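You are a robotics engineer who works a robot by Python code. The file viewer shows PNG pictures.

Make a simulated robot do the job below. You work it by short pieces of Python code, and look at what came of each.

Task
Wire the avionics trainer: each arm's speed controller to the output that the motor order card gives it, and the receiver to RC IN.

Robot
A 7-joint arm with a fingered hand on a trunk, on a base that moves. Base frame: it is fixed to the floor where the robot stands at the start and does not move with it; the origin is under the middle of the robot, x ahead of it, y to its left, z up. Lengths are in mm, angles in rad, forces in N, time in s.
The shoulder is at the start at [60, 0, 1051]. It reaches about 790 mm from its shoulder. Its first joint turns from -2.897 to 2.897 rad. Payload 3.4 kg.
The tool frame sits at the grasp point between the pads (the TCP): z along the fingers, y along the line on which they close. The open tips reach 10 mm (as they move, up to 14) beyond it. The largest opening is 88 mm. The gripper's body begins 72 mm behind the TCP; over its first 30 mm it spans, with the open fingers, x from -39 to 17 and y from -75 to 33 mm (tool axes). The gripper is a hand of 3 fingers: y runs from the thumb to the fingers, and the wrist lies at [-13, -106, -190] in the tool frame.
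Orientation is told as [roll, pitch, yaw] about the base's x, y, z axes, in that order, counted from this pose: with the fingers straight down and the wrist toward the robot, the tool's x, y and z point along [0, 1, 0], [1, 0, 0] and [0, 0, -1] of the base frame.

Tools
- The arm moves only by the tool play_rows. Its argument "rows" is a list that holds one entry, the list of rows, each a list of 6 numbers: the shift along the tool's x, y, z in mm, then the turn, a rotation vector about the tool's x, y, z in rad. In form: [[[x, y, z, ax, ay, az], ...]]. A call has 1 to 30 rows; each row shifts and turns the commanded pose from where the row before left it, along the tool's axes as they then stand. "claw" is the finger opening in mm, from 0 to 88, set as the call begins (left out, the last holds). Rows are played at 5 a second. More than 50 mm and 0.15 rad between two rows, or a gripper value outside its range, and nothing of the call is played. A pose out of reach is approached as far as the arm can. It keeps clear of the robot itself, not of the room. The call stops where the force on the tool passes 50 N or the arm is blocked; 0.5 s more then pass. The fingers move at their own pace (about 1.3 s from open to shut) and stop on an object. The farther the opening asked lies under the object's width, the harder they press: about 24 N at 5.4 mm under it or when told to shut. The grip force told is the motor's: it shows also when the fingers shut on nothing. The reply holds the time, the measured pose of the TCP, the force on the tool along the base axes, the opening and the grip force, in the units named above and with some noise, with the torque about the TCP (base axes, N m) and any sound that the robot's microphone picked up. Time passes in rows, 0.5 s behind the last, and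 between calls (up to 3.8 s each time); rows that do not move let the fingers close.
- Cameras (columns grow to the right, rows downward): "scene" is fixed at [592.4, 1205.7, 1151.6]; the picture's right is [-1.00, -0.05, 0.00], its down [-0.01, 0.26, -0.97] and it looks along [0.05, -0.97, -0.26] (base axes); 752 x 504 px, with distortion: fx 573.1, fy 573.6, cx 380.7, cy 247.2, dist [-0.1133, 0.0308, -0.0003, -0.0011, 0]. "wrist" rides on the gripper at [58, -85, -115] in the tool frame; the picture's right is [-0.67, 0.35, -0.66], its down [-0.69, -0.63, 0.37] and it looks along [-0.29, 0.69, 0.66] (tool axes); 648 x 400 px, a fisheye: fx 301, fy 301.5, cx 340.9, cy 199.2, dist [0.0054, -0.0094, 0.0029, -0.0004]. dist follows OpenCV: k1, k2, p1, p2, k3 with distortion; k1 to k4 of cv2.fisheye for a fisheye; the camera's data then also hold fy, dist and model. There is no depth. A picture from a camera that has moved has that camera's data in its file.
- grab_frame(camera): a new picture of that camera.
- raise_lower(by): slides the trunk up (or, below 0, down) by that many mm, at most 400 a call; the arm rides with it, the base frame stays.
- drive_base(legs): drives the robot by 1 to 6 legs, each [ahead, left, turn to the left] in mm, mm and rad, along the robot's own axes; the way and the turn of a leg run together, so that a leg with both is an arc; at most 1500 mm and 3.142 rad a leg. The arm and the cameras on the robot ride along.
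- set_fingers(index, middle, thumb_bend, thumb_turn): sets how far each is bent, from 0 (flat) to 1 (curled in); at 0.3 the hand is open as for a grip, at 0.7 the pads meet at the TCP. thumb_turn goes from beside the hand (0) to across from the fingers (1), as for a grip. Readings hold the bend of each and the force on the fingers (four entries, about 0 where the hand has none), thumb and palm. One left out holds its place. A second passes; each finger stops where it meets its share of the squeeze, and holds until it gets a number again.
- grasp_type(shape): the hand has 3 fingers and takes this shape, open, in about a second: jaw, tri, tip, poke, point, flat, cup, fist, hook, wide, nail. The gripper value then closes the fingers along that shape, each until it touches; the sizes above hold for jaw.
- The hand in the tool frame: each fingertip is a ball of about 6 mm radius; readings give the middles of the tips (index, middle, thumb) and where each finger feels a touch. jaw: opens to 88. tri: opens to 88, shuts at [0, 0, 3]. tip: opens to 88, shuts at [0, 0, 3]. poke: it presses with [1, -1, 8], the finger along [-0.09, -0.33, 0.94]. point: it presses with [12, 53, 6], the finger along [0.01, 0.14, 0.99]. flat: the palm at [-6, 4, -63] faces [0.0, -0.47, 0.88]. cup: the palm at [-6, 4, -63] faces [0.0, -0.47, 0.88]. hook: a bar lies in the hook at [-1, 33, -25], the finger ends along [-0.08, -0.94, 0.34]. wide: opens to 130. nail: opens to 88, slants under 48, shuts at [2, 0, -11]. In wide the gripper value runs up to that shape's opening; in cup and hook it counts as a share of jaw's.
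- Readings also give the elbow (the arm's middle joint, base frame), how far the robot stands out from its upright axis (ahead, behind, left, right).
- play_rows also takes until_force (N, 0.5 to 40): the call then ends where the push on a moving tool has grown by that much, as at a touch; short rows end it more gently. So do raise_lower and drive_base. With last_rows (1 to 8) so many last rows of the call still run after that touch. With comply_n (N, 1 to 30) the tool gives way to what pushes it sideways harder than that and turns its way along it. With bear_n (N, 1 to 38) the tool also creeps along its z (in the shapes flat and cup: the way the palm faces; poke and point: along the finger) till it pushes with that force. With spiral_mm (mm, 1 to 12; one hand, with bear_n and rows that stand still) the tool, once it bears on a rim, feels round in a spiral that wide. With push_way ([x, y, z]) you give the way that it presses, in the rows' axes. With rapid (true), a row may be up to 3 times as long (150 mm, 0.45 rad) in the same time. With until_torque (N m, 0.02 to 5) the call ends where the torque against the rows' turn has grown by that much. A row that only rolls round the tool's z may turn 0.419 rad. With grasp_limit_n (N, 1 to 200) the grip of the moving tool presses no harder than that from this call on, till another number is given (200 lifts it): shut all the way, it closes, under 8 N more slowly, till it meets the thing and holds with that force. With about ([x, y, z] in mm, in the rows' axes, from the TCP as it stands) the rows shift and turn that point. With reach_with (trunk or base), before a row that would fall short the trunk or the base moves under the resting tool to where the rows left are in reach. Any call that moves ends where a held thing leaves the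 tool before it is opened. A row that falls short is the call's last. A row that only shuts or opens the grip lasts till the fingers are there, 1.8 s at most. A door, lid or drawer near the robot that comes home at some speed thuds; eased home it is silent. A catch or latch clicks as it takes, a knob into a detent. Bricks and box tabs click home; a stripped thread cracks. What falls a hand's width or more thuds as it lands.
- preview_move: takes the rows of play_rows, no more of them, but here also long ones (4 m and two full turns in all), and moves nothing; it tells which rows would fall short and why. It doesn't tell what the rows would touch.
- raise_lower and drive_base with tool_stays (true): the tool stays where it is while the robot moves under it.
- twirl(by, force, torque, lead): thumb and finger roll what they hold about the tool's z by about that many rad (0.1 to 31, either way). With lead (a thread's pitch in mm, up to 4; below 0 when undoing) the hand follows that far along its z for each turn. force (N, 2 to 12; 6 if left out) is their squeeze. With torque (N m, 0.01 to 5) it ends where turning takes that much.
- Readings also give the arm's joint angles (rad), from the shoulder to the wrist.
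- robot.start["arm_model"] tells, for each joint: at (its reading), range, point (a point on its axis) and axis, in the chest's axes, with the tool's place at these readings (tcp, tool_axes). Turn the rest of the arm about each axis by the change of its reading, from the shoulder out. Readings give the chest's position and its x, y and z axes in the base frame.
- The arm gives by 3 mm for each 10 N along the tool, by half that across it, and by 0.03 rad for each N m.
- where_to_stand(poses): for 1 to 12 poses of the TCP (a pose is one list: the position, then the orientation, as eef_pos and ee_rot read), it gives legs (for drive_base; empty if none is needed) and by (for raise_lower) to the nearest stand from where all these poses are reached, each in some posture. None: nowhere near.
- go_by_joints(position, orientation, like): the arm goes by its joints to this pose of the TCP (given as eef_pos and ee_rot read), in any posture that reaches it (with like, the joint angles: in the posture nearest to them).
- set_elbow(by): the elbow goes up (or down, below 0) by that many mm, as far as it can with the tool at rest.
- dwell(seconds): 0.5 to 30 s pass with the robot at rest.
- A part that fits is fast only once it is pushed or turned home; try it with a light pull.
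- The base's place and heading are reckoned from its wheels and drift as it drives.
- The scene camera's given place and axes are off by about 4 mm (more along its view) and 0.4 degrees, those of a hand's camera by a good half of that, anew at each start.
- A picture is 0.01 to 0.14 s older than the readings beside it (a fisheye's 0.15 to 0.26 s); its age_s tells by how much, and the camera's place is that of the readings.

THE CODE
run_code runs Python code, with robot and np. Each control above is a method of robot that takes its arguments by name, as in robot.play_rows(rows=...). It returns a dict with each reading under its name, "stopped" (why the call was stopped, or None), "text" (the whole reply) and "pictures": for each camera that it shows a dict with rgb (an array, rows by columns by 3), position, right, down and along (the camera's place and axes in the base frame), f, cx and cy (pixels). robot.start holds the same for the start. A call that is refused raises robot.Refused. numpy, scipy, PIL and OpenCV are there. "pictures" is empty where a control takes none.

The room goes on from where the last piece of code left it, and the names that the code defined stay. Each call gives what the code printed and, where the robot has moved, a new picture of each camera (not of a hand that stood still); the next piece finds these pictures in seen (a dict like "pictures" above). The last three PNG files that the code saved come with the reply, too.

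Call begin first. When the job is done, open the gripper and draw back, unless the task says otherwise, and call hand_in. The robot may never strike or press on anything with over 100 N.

Request:
begin()

```text
The code runs in /workdir/runs/start0.
clock: 0.0
eef_pos: [395.3, -299.7, 1083.8]
ee_rot: [0.0, -0.001, 0.002]
force: [0.5, -0.8, -0.3]
moment: [0.01, 0.02, -0.01]
gripper_width: 87.4
grasp_force: 0.0
shape: jaw
bend: [0.3, 0.3, 0.3, 0.97]
finger forces: [0.0, 0.1, 0.1, 0.0, 0.1, 0.1]
fingertips: [[5.3, 48.1, 1.6], [-9.4, 50.6, 3.1], [0.8, -50.2, 0.4]]
joint angles: [0.852, 0.166, -0.094, 1.609, 0.618, 1.04, -1.171]
elbow: [111.7, -58.8, 1303.0]
trunk travel left (down, up): [-524.0, 66.0]
robot x, y, heading: [1.4, -1.7, 0.001]
stands out: [460.0, 245.0, 239.0, 360.0]
chest position: [-0.4, -0.4, 1050.3]
chest axes: [[1.0, 0.0, 0.0005], [0.0, 1.0, -0.0001], [-0.0005, 0.0001, 1.0]]
at 0 s; pictures: scene, wrist
```

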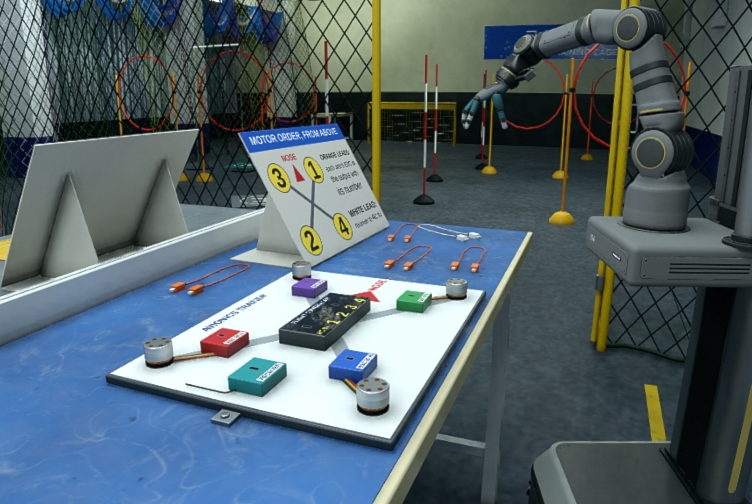

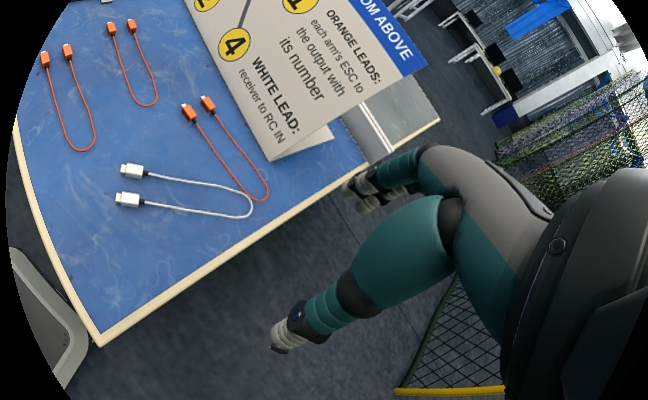

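```python
import cv2, json
from PIL import Image
s=robot.start
print(s.keys())
for k,v in s.items():
    if k!='pictures': print(k, v)
for c,p in s['pictures'].items():
    print(c,{k:(v if k!='rgb' else v.shape) for k,v in p.items()})
Image.fromarray(s['pictures']['scene']['rgb']).resize((1504,1008),Image.LANCZOS).save('a.png')
Image.fromarray(s['pictures']['wrist']['rgb']).resize((1296,800),Image.LANCZOS).save('b.png')
```

```text
dict_keys(['stopped', 'text', 'clock', 'eef_pos', 'ee_rot', 'force', 'moment', 'gripper_width', 'grasp_force', 'shape', 'bend', 'finger forces', 'fingertips', 'joint angles', 'elbow', 'trunk travel left (down, up)', 'robot x, y, heading', 'stands out', 'chest position', 'chest axes', 'pictures', 'arm_model'])
stopped None
text clock: 0.0
eef_pos: [395.3, -299.7, 1083.8]
ee_rot: [0.0, -0.001, 0.002]
force: [0.5, -0.8, -0.3]
moment: [0.01, 0.02, -0.01]
gripper_width: 87.4
grasp_force: 0.0
shape: jaw
bend: [0.3, 0.3, 0.3, 0.97]
finger forces: [0.0, 0.1, 0.1, 0.0, 0.1, 0.1]
fingertips: [[5.3, 48.1, 1.6], [-9.4, 50.6, 3.1], [0.8, -50.2, 0.4]]
joint angles: [0.852, 0.166, -0.094, 1.609, 0.618, 1.04, -1.171]
elbow: [111.7, -58.8, 1303.0]
trunk travel left (down, up): [-524.0, 66.0]
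robot x, y, heading: [1.4, -1.7, 0.001]
stands out: [460.0, 245.0, 239.0, 360.0]
chest position: [-0.4, -0.4, 1050.3]
chest axes: [[1.0, 0.0, 0.0005], [0.0, 1.0, -0.0001], [-0.0005, 0.0001, 1.0]]
clock 0.0
eef_pos [395.3, -299.7, 1083.8]
ee_rot [0.0, -0.001, 0.002]
force [0.5, -0.8, -0.3]
moment [0.01, 0.02, -0.01]
gripper_width 87.4
grasp_force 0.0
shape jaw
bend [0.3, 0.3, 0.3, 0.97]
finger forces [0.0, 0.1, 0.1, 0.0, 0.1, 0.1]
fingertips [[5.3, 48.1, 1.6], [-9.4, 50.6, 3.1], [0.8, -50.2, 0.4]]
joint angles [0.852, 0.166, -0.094, 1.609, 0.618, 1.04, -1.171]
elbow [111.7, -58.8, 1303.0]
trunk travel left (down, up) [-524.0, 66.0]
robot x, y, heading [1.4, -1.7, 0.001]
stands out [460.0, 245.0, 239.0, 360.0]
chest position [-0.4, -0.4, 1050.3]
chest axes [[1.0, 0.0, 0.0005], [0.0, 1.0, -0.0001], [-0.0005, 0.0001, 1.0]]
arm_model {'at': [0.85085, 0.16563, -0.09407, 1.60937, 0.6175, 1.04057, -1.17129], 'range': [[-2.86234, 2.86234], [-1.46608, 2.05949], [-2.56563, 2.56563], [0.03491, 2.56563], [-2.86234, 2.86234], [-2.00713, 2.00713], [-3.00197, 3.00197]], 'point': [[60.5, -0.1, -153.2], [60.5, -0.1, 0.3], [69.1, -9.7, 77.4], [108.7, -59.7, 251.5], [170.1, -144.0, 264.9], [290.9, -311.9, 222.2], [333.0, -311.9, 166.3]], 'axis': [[-0.0005, 0.0001, -1.0], [0.7519, 0.6593, -0.0003], [0.1092, -0.124, 0.9863], [0.8096, 0.5868, -0.0158], [0.5722, -0.7948, -0.2023], [0.7361, 0.3889, 0.554], [0.6014, -0.0001, -0.799]], 'slides': [False, False, False, False, False, False, False], 'tcp': [396.7, -299.3, 32.3], 'tool_axes': [[0.0001, 1.0, -0.0001], [1.0, -0.0001, -0.0005], [-0.0005, -0.0001, -1.0]]}
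scene {'position': array([ 592.4, 1205.7, 1151.6]), 'right': array([-0.9986, -0.0523,  0.    ]), 'down': array([-0.0134,  0.2557, -0.9667]), 'along': array([ 0.0506, -0.9653, -0.2561]), 'f': 573.1, 'cx': 380.7, 'cy': 247.2, 'fy': 573.6, 'dist': array([-0.1133,  0.0308, -0.0003, -0.0011,  0.    ]), 'model': 'radial', 'age_s': 0.044, 'rgb': (504, 752, 3)}
wrist {'position': array([ 311.2, -241.5, 1197.4]), 'right': array([ 0.3477, -0.6688,  0.6571]), 'down': array([-0.6301, -0.6857, -0.3644]), 'along': array([ 0.6942, -0.2874, -0.6599]), 'f': 301.0, 'cx': 340.9, 'cy': 199.2, 'fy': 301.5, 'dist': array([ 0.0054, -0.0094,  0.0029, -0.0004]), 'model': 'fisheye', 'age_s': 0.218, 'rgb': (400, 648, 3)}
at 0 s; pictures: a.png, b.png
```

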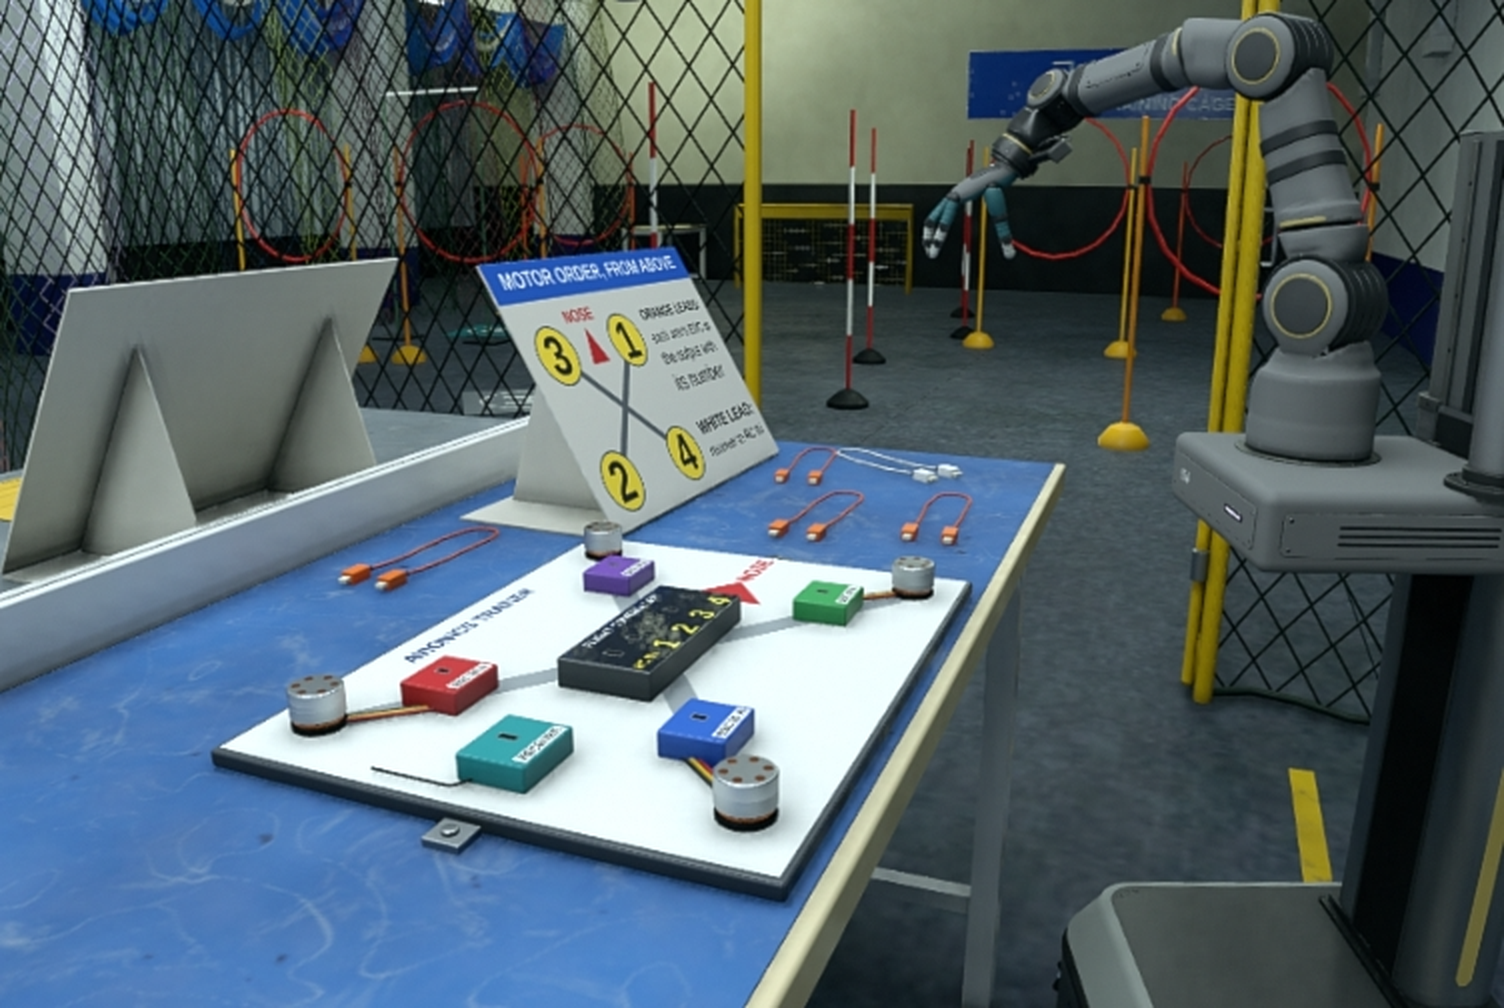

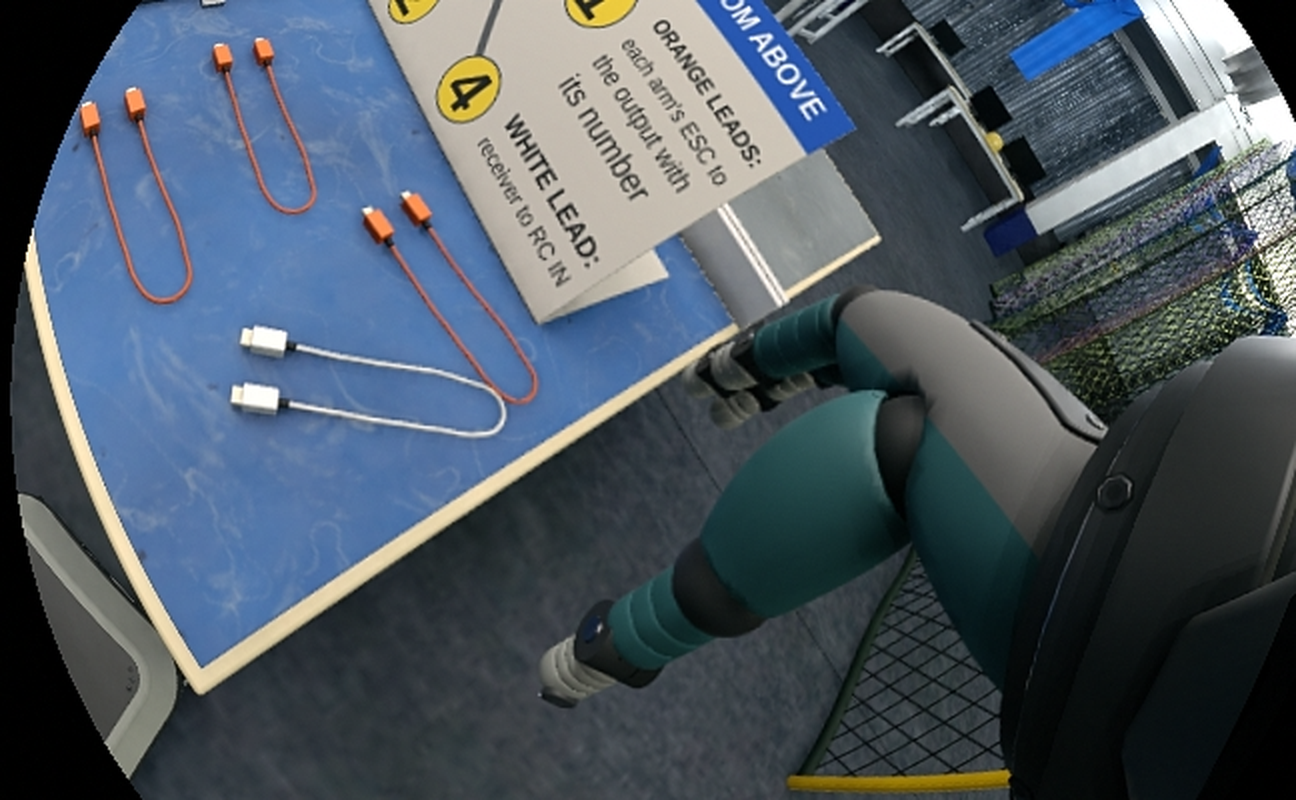

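```python
lib = r'''
import numpy as np, cv2
from PIL import Image, ImageDraw
from scipy.spatial.transform import Rotation as Rot
R0=np.array([[0,1,0],[1,0,0],[0,0,-1.]]).T
def rpy2R(r): return Rot.from_euler('xyz',r).as_matrix()@R0
def R2rpy(R): return Rot.from_matrix(R@R0.T).as_euler('xyz')
def camR(p):
    M=np.array([p['right'],p['down'],p['along']],float).T
    U,S,Vt=np.linalg.svd(M); return U@Vt
def Kof(p): return np.array([[p['f'],0,p['cx']],[0,p['fy'],p['cy']],[0,0,1.]])
def ray(p,uv):
    uv=np.array(uv,float).reshape(-1,1,2)
    if p['model']=='fisheye':
        x=(uv[:,0,0]-p['cx'])/p['f']; y=(uv[:,0,1]-p['cy'])/p['fy']
        td=np.hypot(x,y); t=td.copy(); k=p['dist']
        for i in range(10): t=td/(1+k[0]*t**2+k[1]*t**4+k[2]*t**6+k[3]*t**8)
        s=np.sin(t)/np.maximum(td,1e-9)
        d=np.stack([x*s,y*s,np.cos(t)],1)
    else:
        n=cv2.undistortPoints(uv,Kof(p),np.array(p['dist'],float)).reshape(-1,2)
        d=np.c_[n,np.ones(len(n))]; d/=np.linalg.norm(d,axis=1)[:,None]
    return d@camR(p).T
def proj(p,X):
    X=np.array(X,float).reshape(-1,3); c=(X-p['position'])@camR(p)
    if p['model']=='fisheye':
        r=np.hypot(c[:,0],c[:,1]); t=np.arctan2(r,c[:,2]); k=p['dist']
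        td=t*(1+k[0]*t**2+k[1]*t**4+k[2]*t**6+k[3]*t**8); s=td/np.maximum(r,1e-9)
        return np.stack([p['cx']+p['f']*c[:,0]*s,p['cy']+p['fy']*c[:,1]*s],1)
    k=p['dist']; x=c[:,0]/c[:,2]; y=c[:,1]/c[:,2]; r2=x*x+y*y
    g=1+k[0]*r2+k[1]*r2**2+k[4]*r2**3
    xd=x*g+2*k[2]*x*y+k[3]*(r2+2*x*x); yd=y*g+k[2]*(r2+2*y*y)+2*k[3]*x*y
    return np.stack([p['cx']+p['f']*xd,p['cy']+p['fy']*yd],1)
def onz(p,uv,z):
    d=ray(p,uv); t=(z-p['position'][2])/d[:,2]; return p['position']+d*t[:,None]
def tri(obs):
    A=np.zeros((3,3)); b=np.zeros(3); L=[]
    for p,uv in obs:
        d=ray(p,uv)[0]; M=np.eye(3)-np.outer(d,d); A+=M; b+=M@p['position']; L.append((M,p['position']))
    X=np.linalg.solve(A,b)
    return X,[round(float(np.linalg.norm(M@(X-o))),2) for M,o in L]
def ortho(p,x0,x1,y0,y1,z,s=4,grid=20,name=None):
    # top view: up = +x, left = +y
    W=int((y1-y0)*s); H=int((x1-x0)*s)
    u,v=np.meshgrid(np.arange(W),np.arange(H))
    X=np.stack([x1-v/s,y1-u/s,np.full(u.shape,z)],-1).reshape(-1,3)
    m=proj(p,X).reshape(H,W,2).astype(np.float32)
    im=cv2.remap(p['rgb'],m[...,0],m[...,1],cv2.INTER_CUBIC)
    if grid:
        im=im.copy()
        for x in np.arange(np.ceil(x0/grid)*grid,x1,grid):
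            vv=int(round((x1-x)*s)); cv2.line(im,(0,vv),(10,vv),(255,255,0),1); cv2.putText(im,str(int(x)),(12,vv+4),0,0.4,(255,255,0),1)
            for y in np.arange(np.ceil(y0/grid)*grid,y1,grid):
                cv2.circle(im,(int(round((y1-y)*s)),vv),1,(255,0,255),-1)
        for y in np.arange(np.ceil(y0/grid)*grid,y1,grid):
            uu=int(round((y1-y)*s)); cv2.line(im,(uu,0),(uu,10),(255,255,0),1); cv2.putText(im,str(int(y)),(uu-12,22),0,0.4,(255,255,0),1)
    if name: Image.fromarray(im).save(name)
    return im
def crop(p,u0,v0,u1,v1,s=4,name=None,pts=None,tick=10,gamma=1):
    rgb=p['rgb'] if isinstance(p,dict) else p
    M=np.array([[1/s,0,u0],[0,1/s,v0]],float)
    im=cv2.warpAffine(rgb,M,(int((u1-u0)*s),int((v1-v0)*s)),flags=cv2.INTER_CUBIC|cv2.WARP_INVERSE_MAP)
    if gamma!=1: im=(255*(im/255.)**gamma).astype(np.uint8)
    if tick:
        for u in range(int(np.ceil(u0/tick)*tick),int(u1),tick):
            uu=int((u-u0)*s); cv2.line(im,(uu,0),(uu,8),(255,255,0),1); cv2.putText(im,str(u),(uu-10,20),0,0.35,(255,255,0),1)
        for v in range(int(np.ceil(v0/tick)*tick),int(v1),tick):
            vv=int((v-v0)*s); cv2.line(im,(0,vv),(8,vv),(255,255,0),1); cv2.putText(im,str(v),(10,vv+4),0,0.35,(255,255,0),1)
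    if pts is not None:
        for q in np.array(pts).reshape(-1,2):
            cv2.circle(im,(int(round((q[0]-u0)*s)),int(round((q[1]-v0)*s))),2,(255,0,255),-1)
    if name: Image.fromarray(im).save(name)
    return im
'''
open('lib.py','w').write(lib); exec(lib)
np.set_printoptions(precision=2,suppress=True,linewidth=160)
S0=s['pictures']['scene']; W0=s['pictures']['wrist']
for n,a,b in [('table corner',(1062,464),(200,690)),('card corner',(778,452),(541,322)),('card top',(692,247),(856,129)),('4',(686,452),(468,89)),('o1a',(910,531),(90,117)),('o1b',(951,534),(135,101)),('w',(948,470),(260,399)),('w2',(924,474),(267,341))]:
    print(n,tri([(S0,np.array(a)/2-0.25),(W0,np.array(b)/2-0.25)]))
```

```text
table corner (array([ 278.51, -239.6 ,  814.82]), [1.94, 1.94])
card corner (array([ 648.45, -259.49,  821.72]), [0.56, 0.56])
card top (array([ 763.4 , -306.89, 1085.55]), [2.48, 2.48])
4 (array([744.18, -57.69, 864.72]), [1.11, 1.11])
o1a (array([484.03, 119.97, 823.15]), [19.77, 19.77])
o1b (array([479.21, 103.67, 828.22]), [19.18, 19.18])
w (array([ 435.6 , -156.56,  824.3 ]), [1.28, 1.28])
w2 (array([ 466.63, -130.98,  824.91]), [1.7, 1.7])
at 0 s; pictures: none, as the robot has not moved
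```

```python
ortho(S0,250,1000,-350,750,819,s=1.3,grid=50,name='a.png')
ortho(W0,250,900,-400,250,819,s=1.6,grid=50,name='b.png')
crop(S0,90,240,510,460,s=3.6,name='c.png',tick=20);
```

```text
at 0 s; pictures: a.png, b.png, c.png
```

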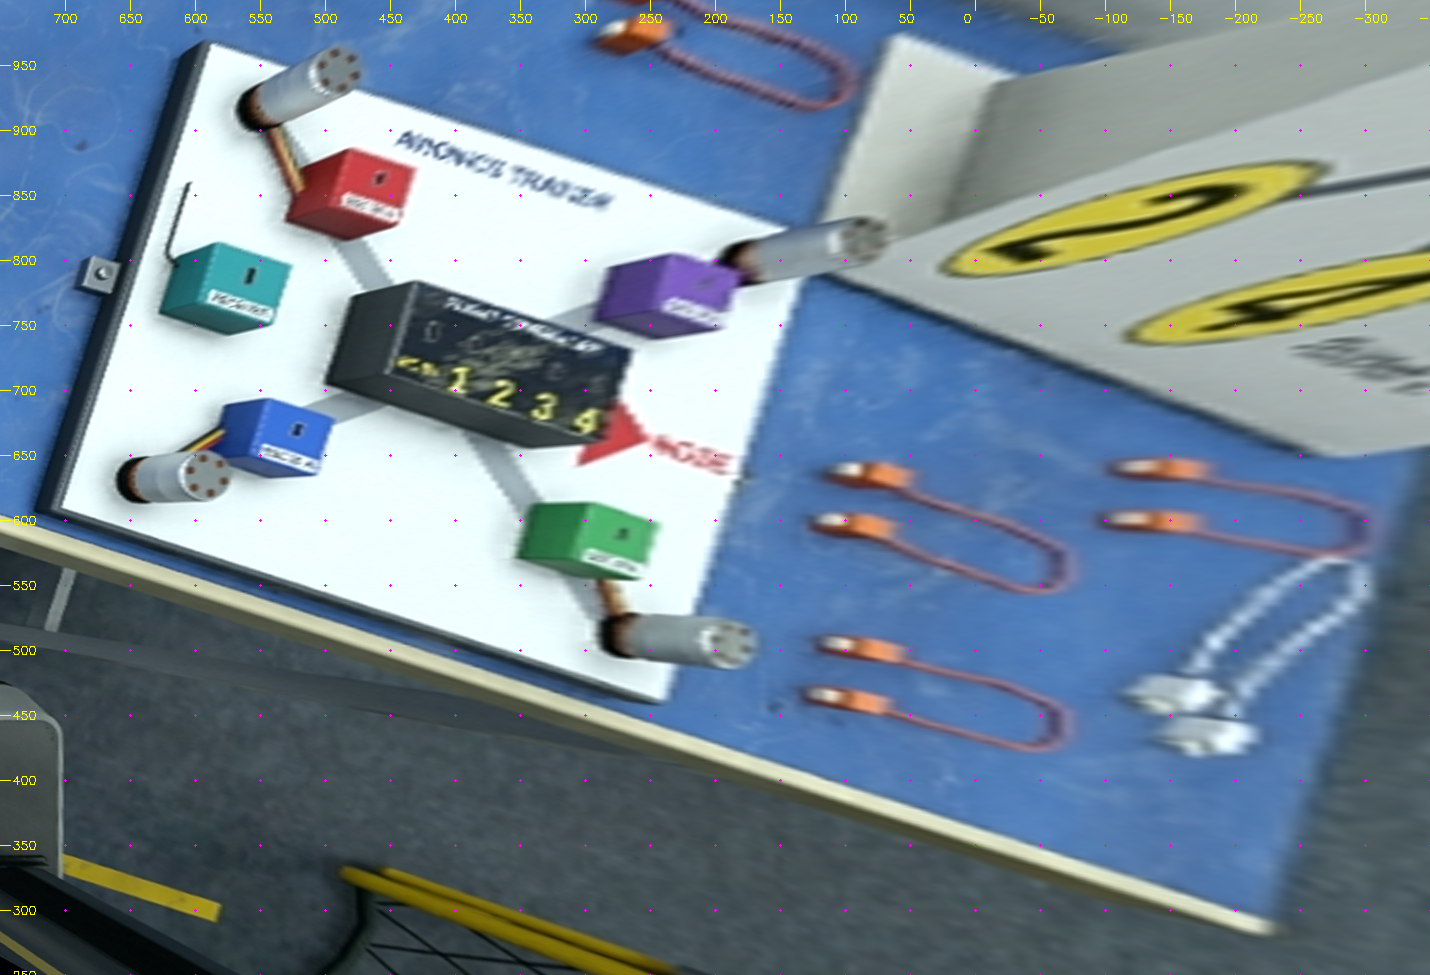

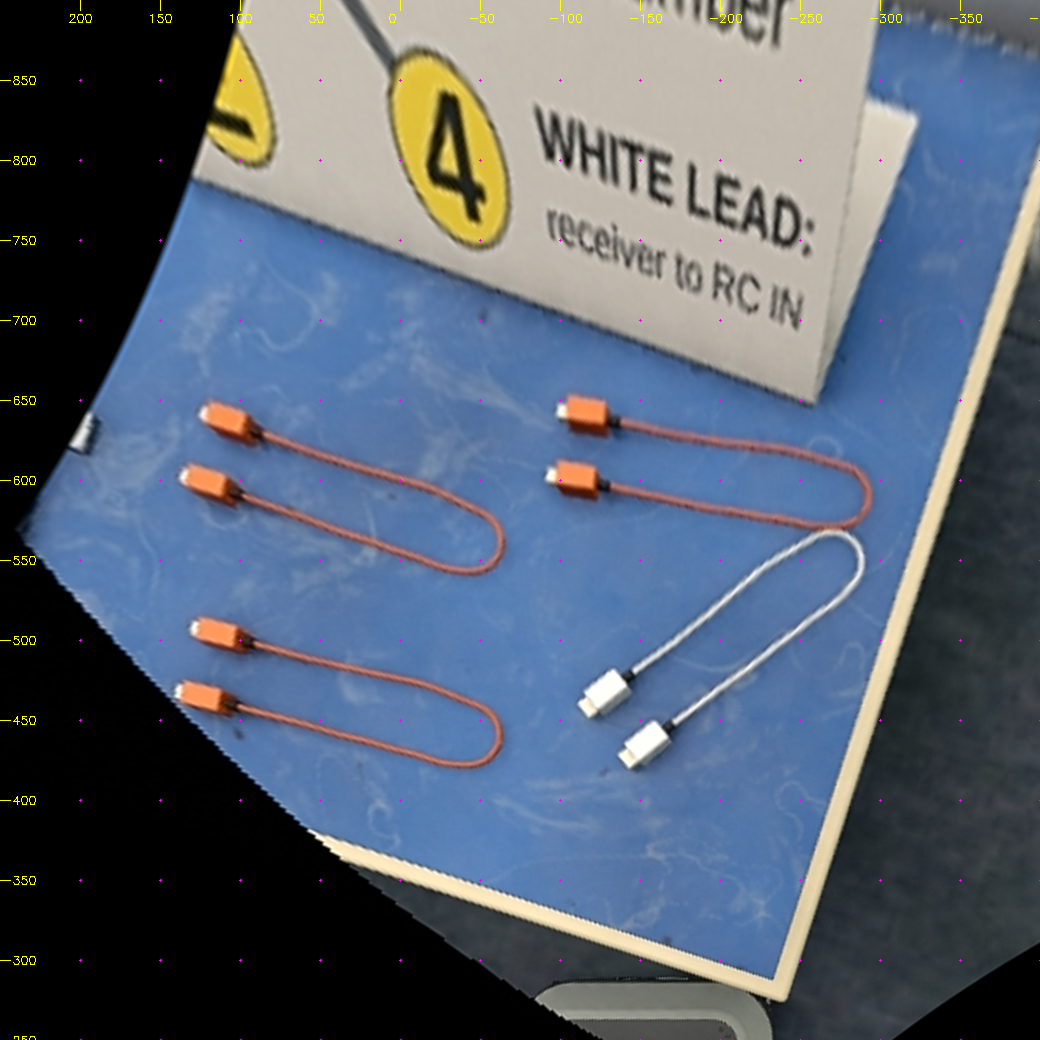

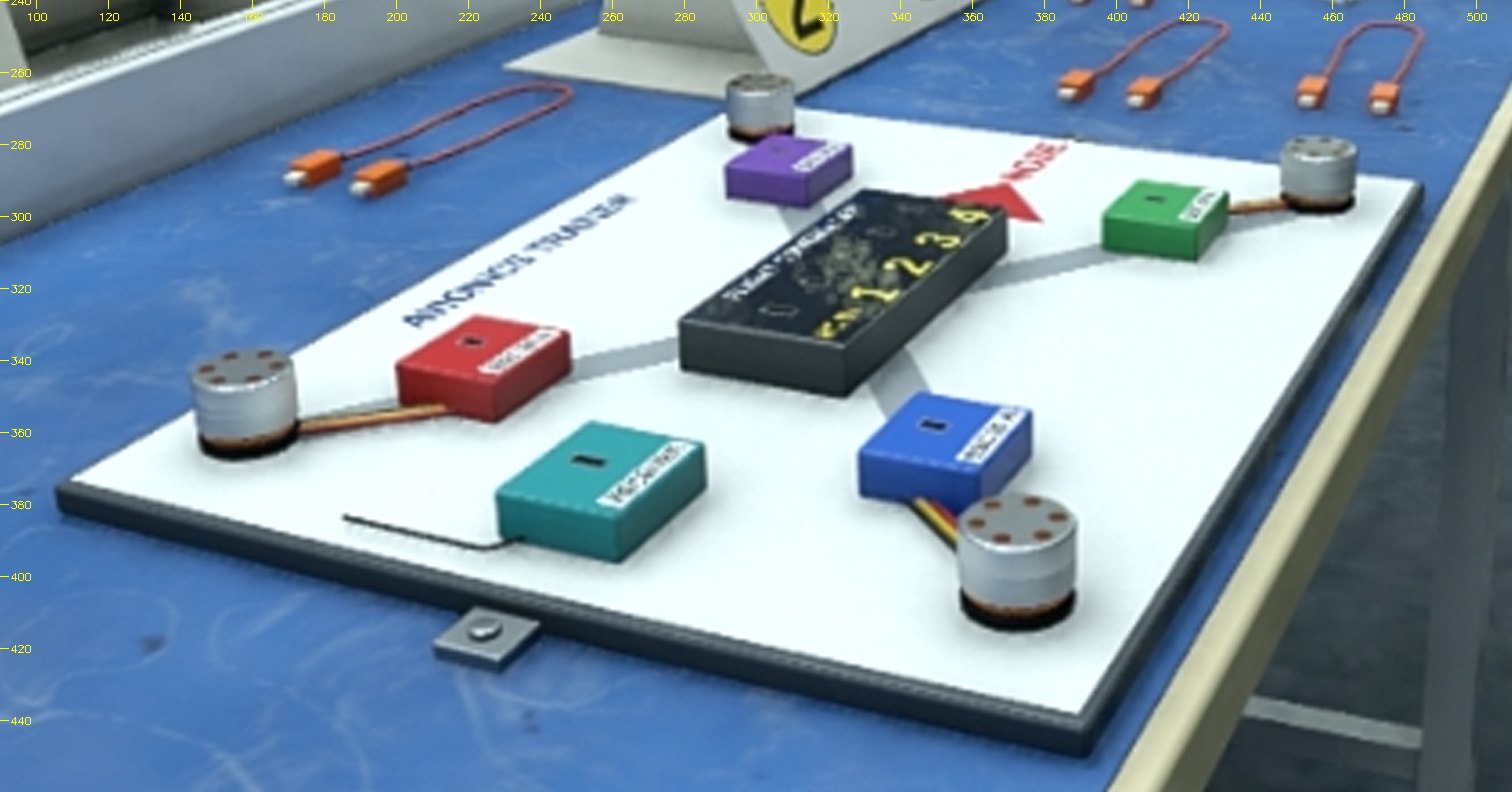

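```python
lib2 = r'''
LAST={}
def upd(r):
    LAST.update({k:v for k,v in r.items() if k!='pictures'}); return r
def pose(r=None):
    r=r or LAST
    return np.array(r['eef_pos'],float), rpy2R(r['ee_rot'])
def brief(r):
    ex=[l for l in r['text'].split('\n') if not any(l.startswith(k) for k in ['clock','eef_pos','ee_rot','force:','moment','gripper_width','grasp_force','shape','bend','finger forces','fingertips','joint angles','elbow','trunk travel','robot x','stands out','chest '])]
    print('t',r.get('clock'),'pos',r['eef_pos'],'rot',r['ee_rot'],'F',r['force'],'w',r['gripper_width'],'g',r['grasp_force'],'stop',r['stopped'],ex)
def mkrows(p0,Ra,p1,Rb,step=25,astep=0.1,nmin=1):
    rv=Rot.from_matrix(Ra.T@Rb).as_rotvec(); d=np.array(p1,float)-p0
    n=max(nmin,int(np.ceil(np.linalg.norm(d)/step)),int(np.ceil(np.linalg.norm(rv)/astep)))
    rows=[]; R=Ra.copy(); dR=Rot.from_rotvec(rv/n).as_matrix()
    for i in range(n):
        rows.append([float(a) for a in list(R.T@d/n)+list(rv/n)]); R=R@dR
    return rows
def play(rows,**kw):
    r=None
    for i in range(0,len(rows),30):
        r=upd(robot.play_rows(rows=[rows[i:i+30]],**kw))
        if r['stopped']: break
    return r
def goto(p=None,R=None,step=25,astep=0.1,quiet=False,nmin=1,**kw):
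    p0,Ra=pose()
    if p is None: p=p0
    if R is None: R=Ra
    r=play(mkrows(p0,Ra,np.array(p,float),R,step,astep,nmin),**kw)
    if not quiet or r['stopped']: brief(r)
    return r
def rel(d,**kw):
    p0,Ra=pose(); return goto(p0+np.array(d,float),Ra,**kw)
def prev(p,R):
    p0,Ra=pose(); rows=mkrows(p0,Ra,np.array(p,float),R,100,0.3)
    return robot.preview_move(rows=[rows])['text']
'''
open('lib2.py','w').write(lib2); exec(lib2)
upd(s)
# table edge direction
e=onz(S0,[(530,231.5),(380,503)],819); print(e, np.degrees(np.arctan2(*(e[1]-e[0])[:2])))
e=onz(S0,[(484,291),(392,438.5),(106,374)],830); print(e, np.degrees(np.arctan2(*(e[1]-e[0])[:2])))
r=upd(robot.drive_base(legs=[[0,420,0]])); print(r['text'])
```

```text
[[ 285.82 -223.98  819.  ]
 [ 614.1   800.85  819.  ]] 17.76156784353438
[[464.48 275.54 830.  ]
 [606.74 720.01 830.  ]
 [957.31 610.87 830.  ]] 17.747454030677826
clock: 2.7
eef_pos: [397.9, 134.1, 1082.2]
ee_rot: [0.0, -0.001, 0.003]
force: [-0.2, 0.6, -0.2]
moment: [-0.01, 0.01, 0.01]
gripper_width: 87.5
grasp_force: 0.0
shape: jaw
bend: [0.3, 0.3, 0.3, 0.97]
finger forces: [0.0, 0.1, 0.0, 0.1, 0.1, 0.0]
fingertips: [[5.3, 48.1, 1.6], [-9.4, 50.6, 3.1], [0.8, -50.2, 0.4]]
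joint angles: [0.852, 0.166, -0.094, 1.609, 0.618, 1.04, -1.171]
elbow: [108.4, 372.9, 1306.3]
trunk travel left (down, up): [-524.0, 66.0]
robot x, y, heading: [1.8, 431.7, 0.003]
stands out: [459.0, 245.0, 262.0, 361.0]
chest position: [2.2, 432.8, 1048.6]
chest axes: [[1.0, 0.0013, 0.0005], [-0.0013, 1.0, 0.0004], [-0.0005, -0.0004, 1.0]]
at 3 s; pictures: scene, wrist
```

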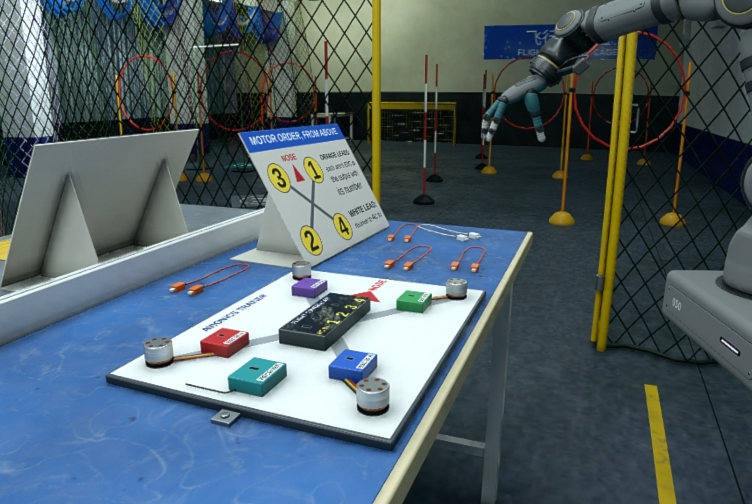

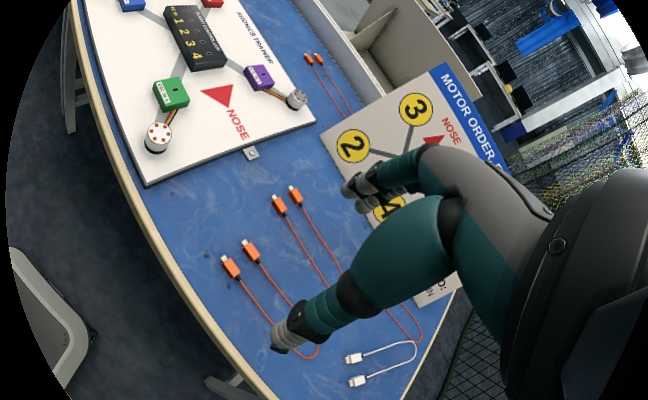

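```python
r=upd(robot.drive_base(legs=[[160,0,0],[0,0,-0.313]])); print(r['text'])
lib3=r'''
TH=-0.3098
RT=Rot.from_euler('z',TH).as_matrix()   # table -> base
def pose(r=None):
    r=r or LAST
    return RT.T@np.array(r['eef_pos'],float), RT.T@rpy2R(r['ee_rot'])
def T(p):
    q=dict(p)
    for k in ['position','right','down','along']: q[k]=RT.T@np.array(p[k],float)
    return q
def ori(roll=0,pitch=0,yaw=0):
    # degrees, table frame. roll>0: fingers point toward +v
    return rpy2R(np.radians([roll,pitch,yaw]))
def bpose(p,R): return [float(a) for a in list(RT@np.array(p,float))+list(R2rpy(RT@R))]
def brief(r):
    ex=[l for l in r['text'].split('\n') if not any(l.startswith(k) for k in ['clock','eef_pos','ee_rot','force:','moment','gripper_width','grasp_force','shape','bend','finger forces','fingertips','joint angles','elbow','trunk travel','robot x','stands out','chest ','at '])]
    p,R=pose(r)
    print('t',r.get('clock'),'pos',p.round(1),'rpy',np.degrees(R2rpy(R)).round(1),'F',(RT.T@np.array(r['force'])).round(1),'w',r['gripper_width'],'g',r['grasp_force'],'stop',r['stopped'],ex)
'''
open('lib3.py','w').write(lib3); exec(lib3)
brief(r)
print(prev([480,520,1000],ori(0,0,0)))
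```

```text
clock: 5.0
eef_pos: [445.5, 25.3, 1083.1]
ee_rot: [0.001, -0.003, -0.322]
force: [0.3, 0.6, 0.4]
moment: [0.0, -0.01, 0.04]
gripper_width: 87.5
grasp_force: 0.0
shape: jaw
bend: [0.3, 0.3, 0.3, 0.97]
finger forces: [0.0, 0.0, 0.1, 0.0, 0.0, 0.1]
fingertips: [[5.3, 48.1, 1.6], [-9.4, 50.6, 3.1], [0.8, -50.2, 0.4]]
joint angles: [0.852, 0.166, -0.094, 1.609, 0.62, 1.042, -1.173]
elbow: [251.9, 341.3, 1302.0]
trunk travel left (down, up): [-524.0, 66.0]
robot x, y, heading: [165.9, 437.8, -0.323]
stands out: [460.0, 275.0, 265.0, 360.0]
chest position: [164.9, 434.1, 1051.5]
chest axes: [[0.9486, -0.3166, 0.0005], [0.3166, 0.9486, -0.0001], [-0.0004, 0.0002, 1.0]]
t 5.0 pos [ 416.6  159.9 1083.1] rpy [ 0.1 -0.2 -0.7] F [0.1 0.7 0.4] w 87.5 g 0.0 stop None []
every row is in reach
fingertips at the last pose, as now bent (base frame): [[665.0, 338.0, 998.0], [661.0, 324.0, 997.0], [569.0, 364.0, 999.0]]
at 5 s; pictures: scene, wrist
```

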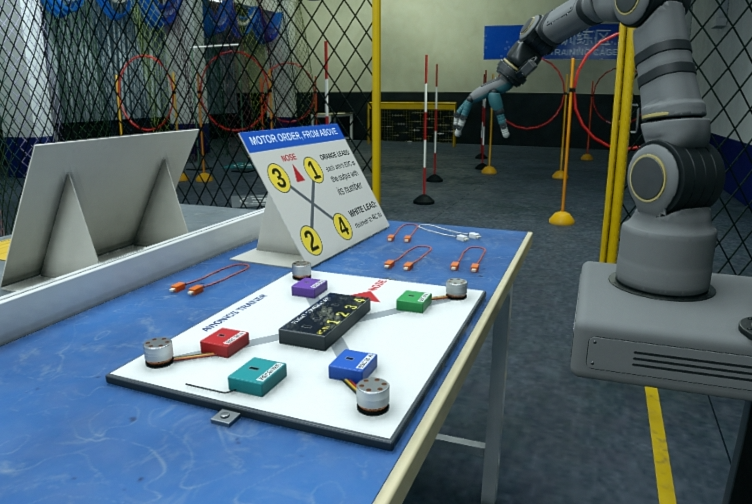

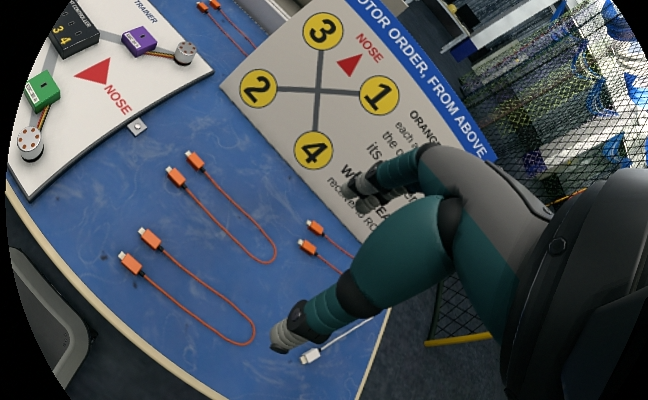

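```python
PICS={}
def snap(name,cam='wrist',n=1):
    r=upd(robot.grab_frame(camera=cam)) if False else robot.grab_frame(camera=cam)
    p=T(r['pictures'][cam])
    if n>1:
        acc=p['rgb'].astype(float); 
        for i in range(n-1):
            acc+=robot.grab_frame(camera=cam)['pictures'][cam]['rgb']
        p['rgb']=(acc/n).round().astype(np.uint8)
    p['tcp'],p['R']=pose(r if 'eef_pos' in r else None)
    PICS[name]=p
    return p
p=snap('v0')
r=goto([480,520,1020],ori(0,0,0),step=35)
r=upd(robot.grasp_type(shape='tip')); print(r['text'])
r=robot.grab_frame(camera='wrist'); print(r.keys(), r['text'])
p=snap('v1')
crop(p,0,0,648,400,s=2,name='a.png',tick=50);
```

```text
t 8.5 pos [ 480.8  519.3 1018.2] rpy [0.1 0.2 0.2] F [-0.2  0.6 -0.6] w 87.5 g 0.1 stop None ["joints allow a turn about the tool's z of: [2.618, -2.967]"]
clock: 9.4
eef_pos: [615.9, 347.7, 1018.1]
ee_rot: [-0.001, 0.003, -0.307]
force: [0.2, -0.4, -0.1]
moment: [-0.01, -0.01, -0.03]
gripper_width: 87.9
grasp_force: 0.0
shape: tip
bend: [0.3, 0.92, 0.33, 0.97]
finger forces: [0.0, 0.0, 0.0, 0.1, 0.0, 0.1]
fingertips: [[1.1, 49.4, 1.8], [-7.4, -2.9, -38.4], [0.8, -50.2, 0.4]]
joint angles: [0.578, -0.173, 0.684, 2.155, 0.08, 0.482, 0.065]
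elbow: [226.8, 442.6, 1312.6]
trunk travel left (down, up): [-524.0, 66.0]
robot x, y, heading: [165.8, 437.8, -0.323]
stands out: [512.0, 275.0, 265.0, 274.0]
chest position: [164.7, 433.8, 1050.6]
chest axes: [[0.9486, -0.3165, 0.0005], [0.3165, 0.9486, -0.0006], [-0.0003, 0.0008, 1.0]]
dict_keys(['stopped', 'text', 'taken', 'pictures']) taken
at 9 s; pictures: scene, wrist, a.png
```

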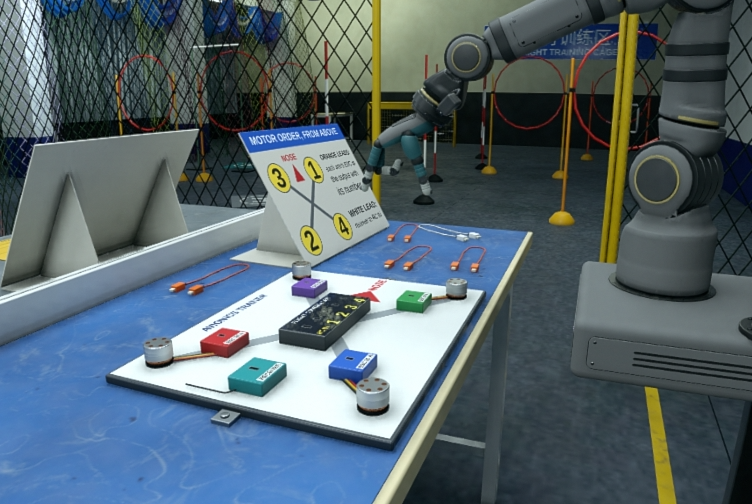

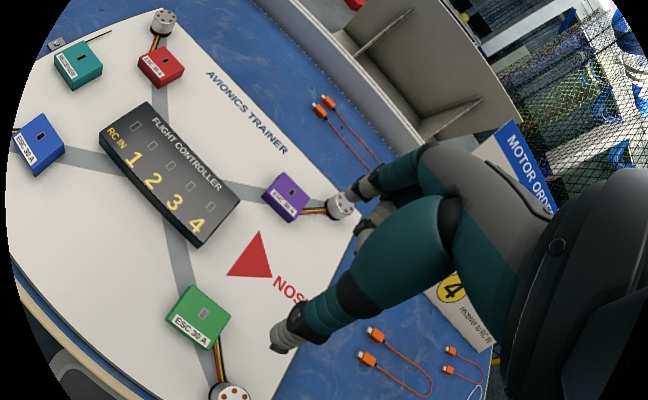

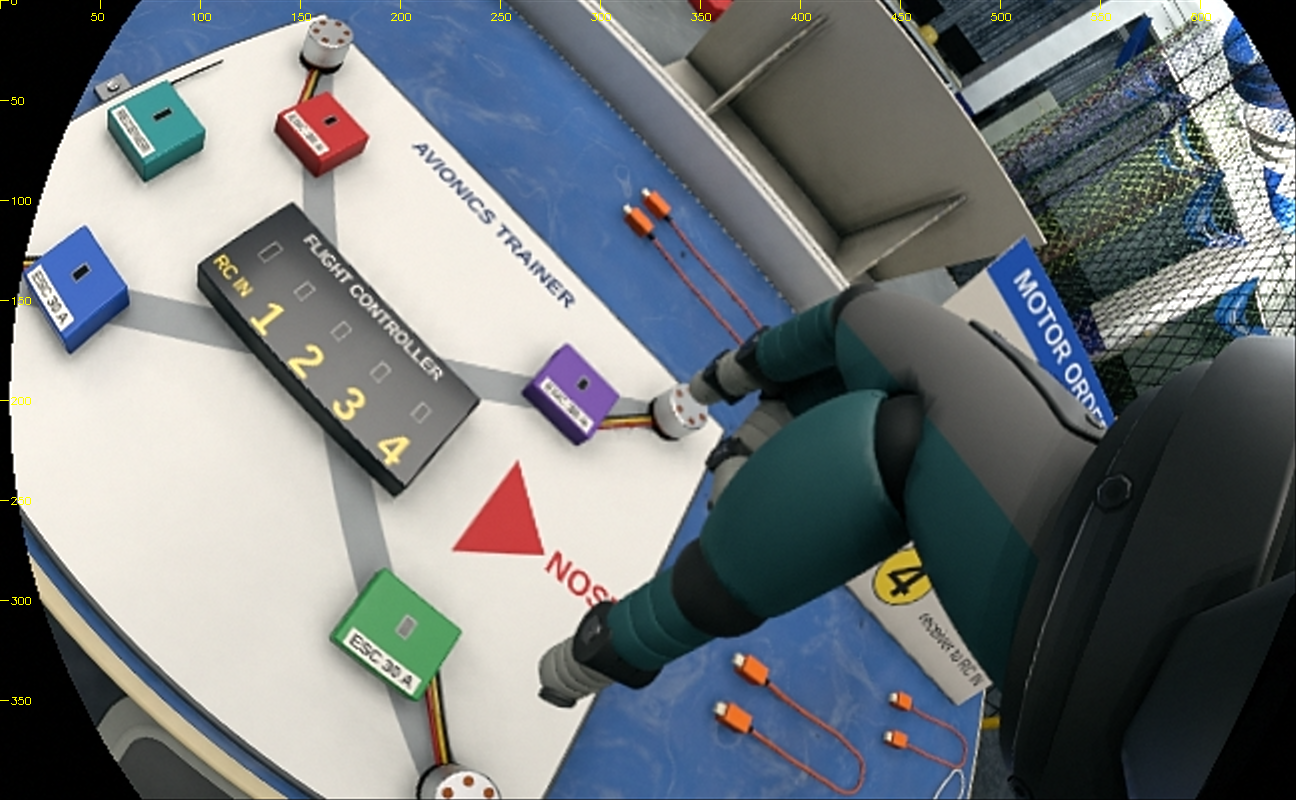

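```python
def still(name,n=2):
    r=upd(robot.dwell(seconds=0.5))
    p=snap(name,n=n); return p
r=goto([520,600,960],ori(20,0,0),step=35,claw=20); p=still('v2')
r=goto([500,700,940],ori(20,0,0),step=35); p=still('v3')
r=goto([560,600,920],ori(40,0,0),step=35); p=still('v4')
for k,f in zip(['v2','v3','v4'],'abc'): crop(PICS[k],0,0,648,400,s=2,name=f+'.png',tick=50)
for k in ['v2','v3','v4']:
    p=PICS[k]; print(p['R'].T@(p['position']-p['tcp']), (p['R'].T@camR(p)).round(4).ravel())
```

```text
t 10.8 pos [521.7 601.6 960.1] rpy [19.8 -0.1 -0.2] F [0.1 0.  0.1] w 23.6 g 1.7 stop None ["joints allow a turn about the tool's z of: [0.0, -3.491]"]
t 12.5 pos [499.2 697.6 940.7] rpy [20.2  0.2 -0.2] F [-0.5  0.6  0. ] w 20.3 g 0.0 stop None ["joints allow a turn about the tool's z of: [2.793, 0.0]"]
t 14.5 pos [560.7 599.5 923.6] rpy [39.8  0.3  0.2] F [-0.1 -0.6  0.7] w 20.3 g 0.2 stop None ["joints allow a turn about the tool's z of: [2.618, -2.618]"]
[  57.76  -83.25 -114.32] [-0.67 -0.69 -0.29  0.35 -0.63  0.69 -0.66  0.37  0.66]
[  59.18  -83.77 -115.42] [-0.67 -0.69 -0.28  0.35 -0.63  0.69 -0.66  0.37  0.66]
[  58.34  -82.57 -114.17] [-0.67 -0.69 -0.28  0.35 -0.63  0.69 -0.65  0.37  0.66]
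at 15 s; pictures: scene, wrist, a.png, b.png, c.png
```

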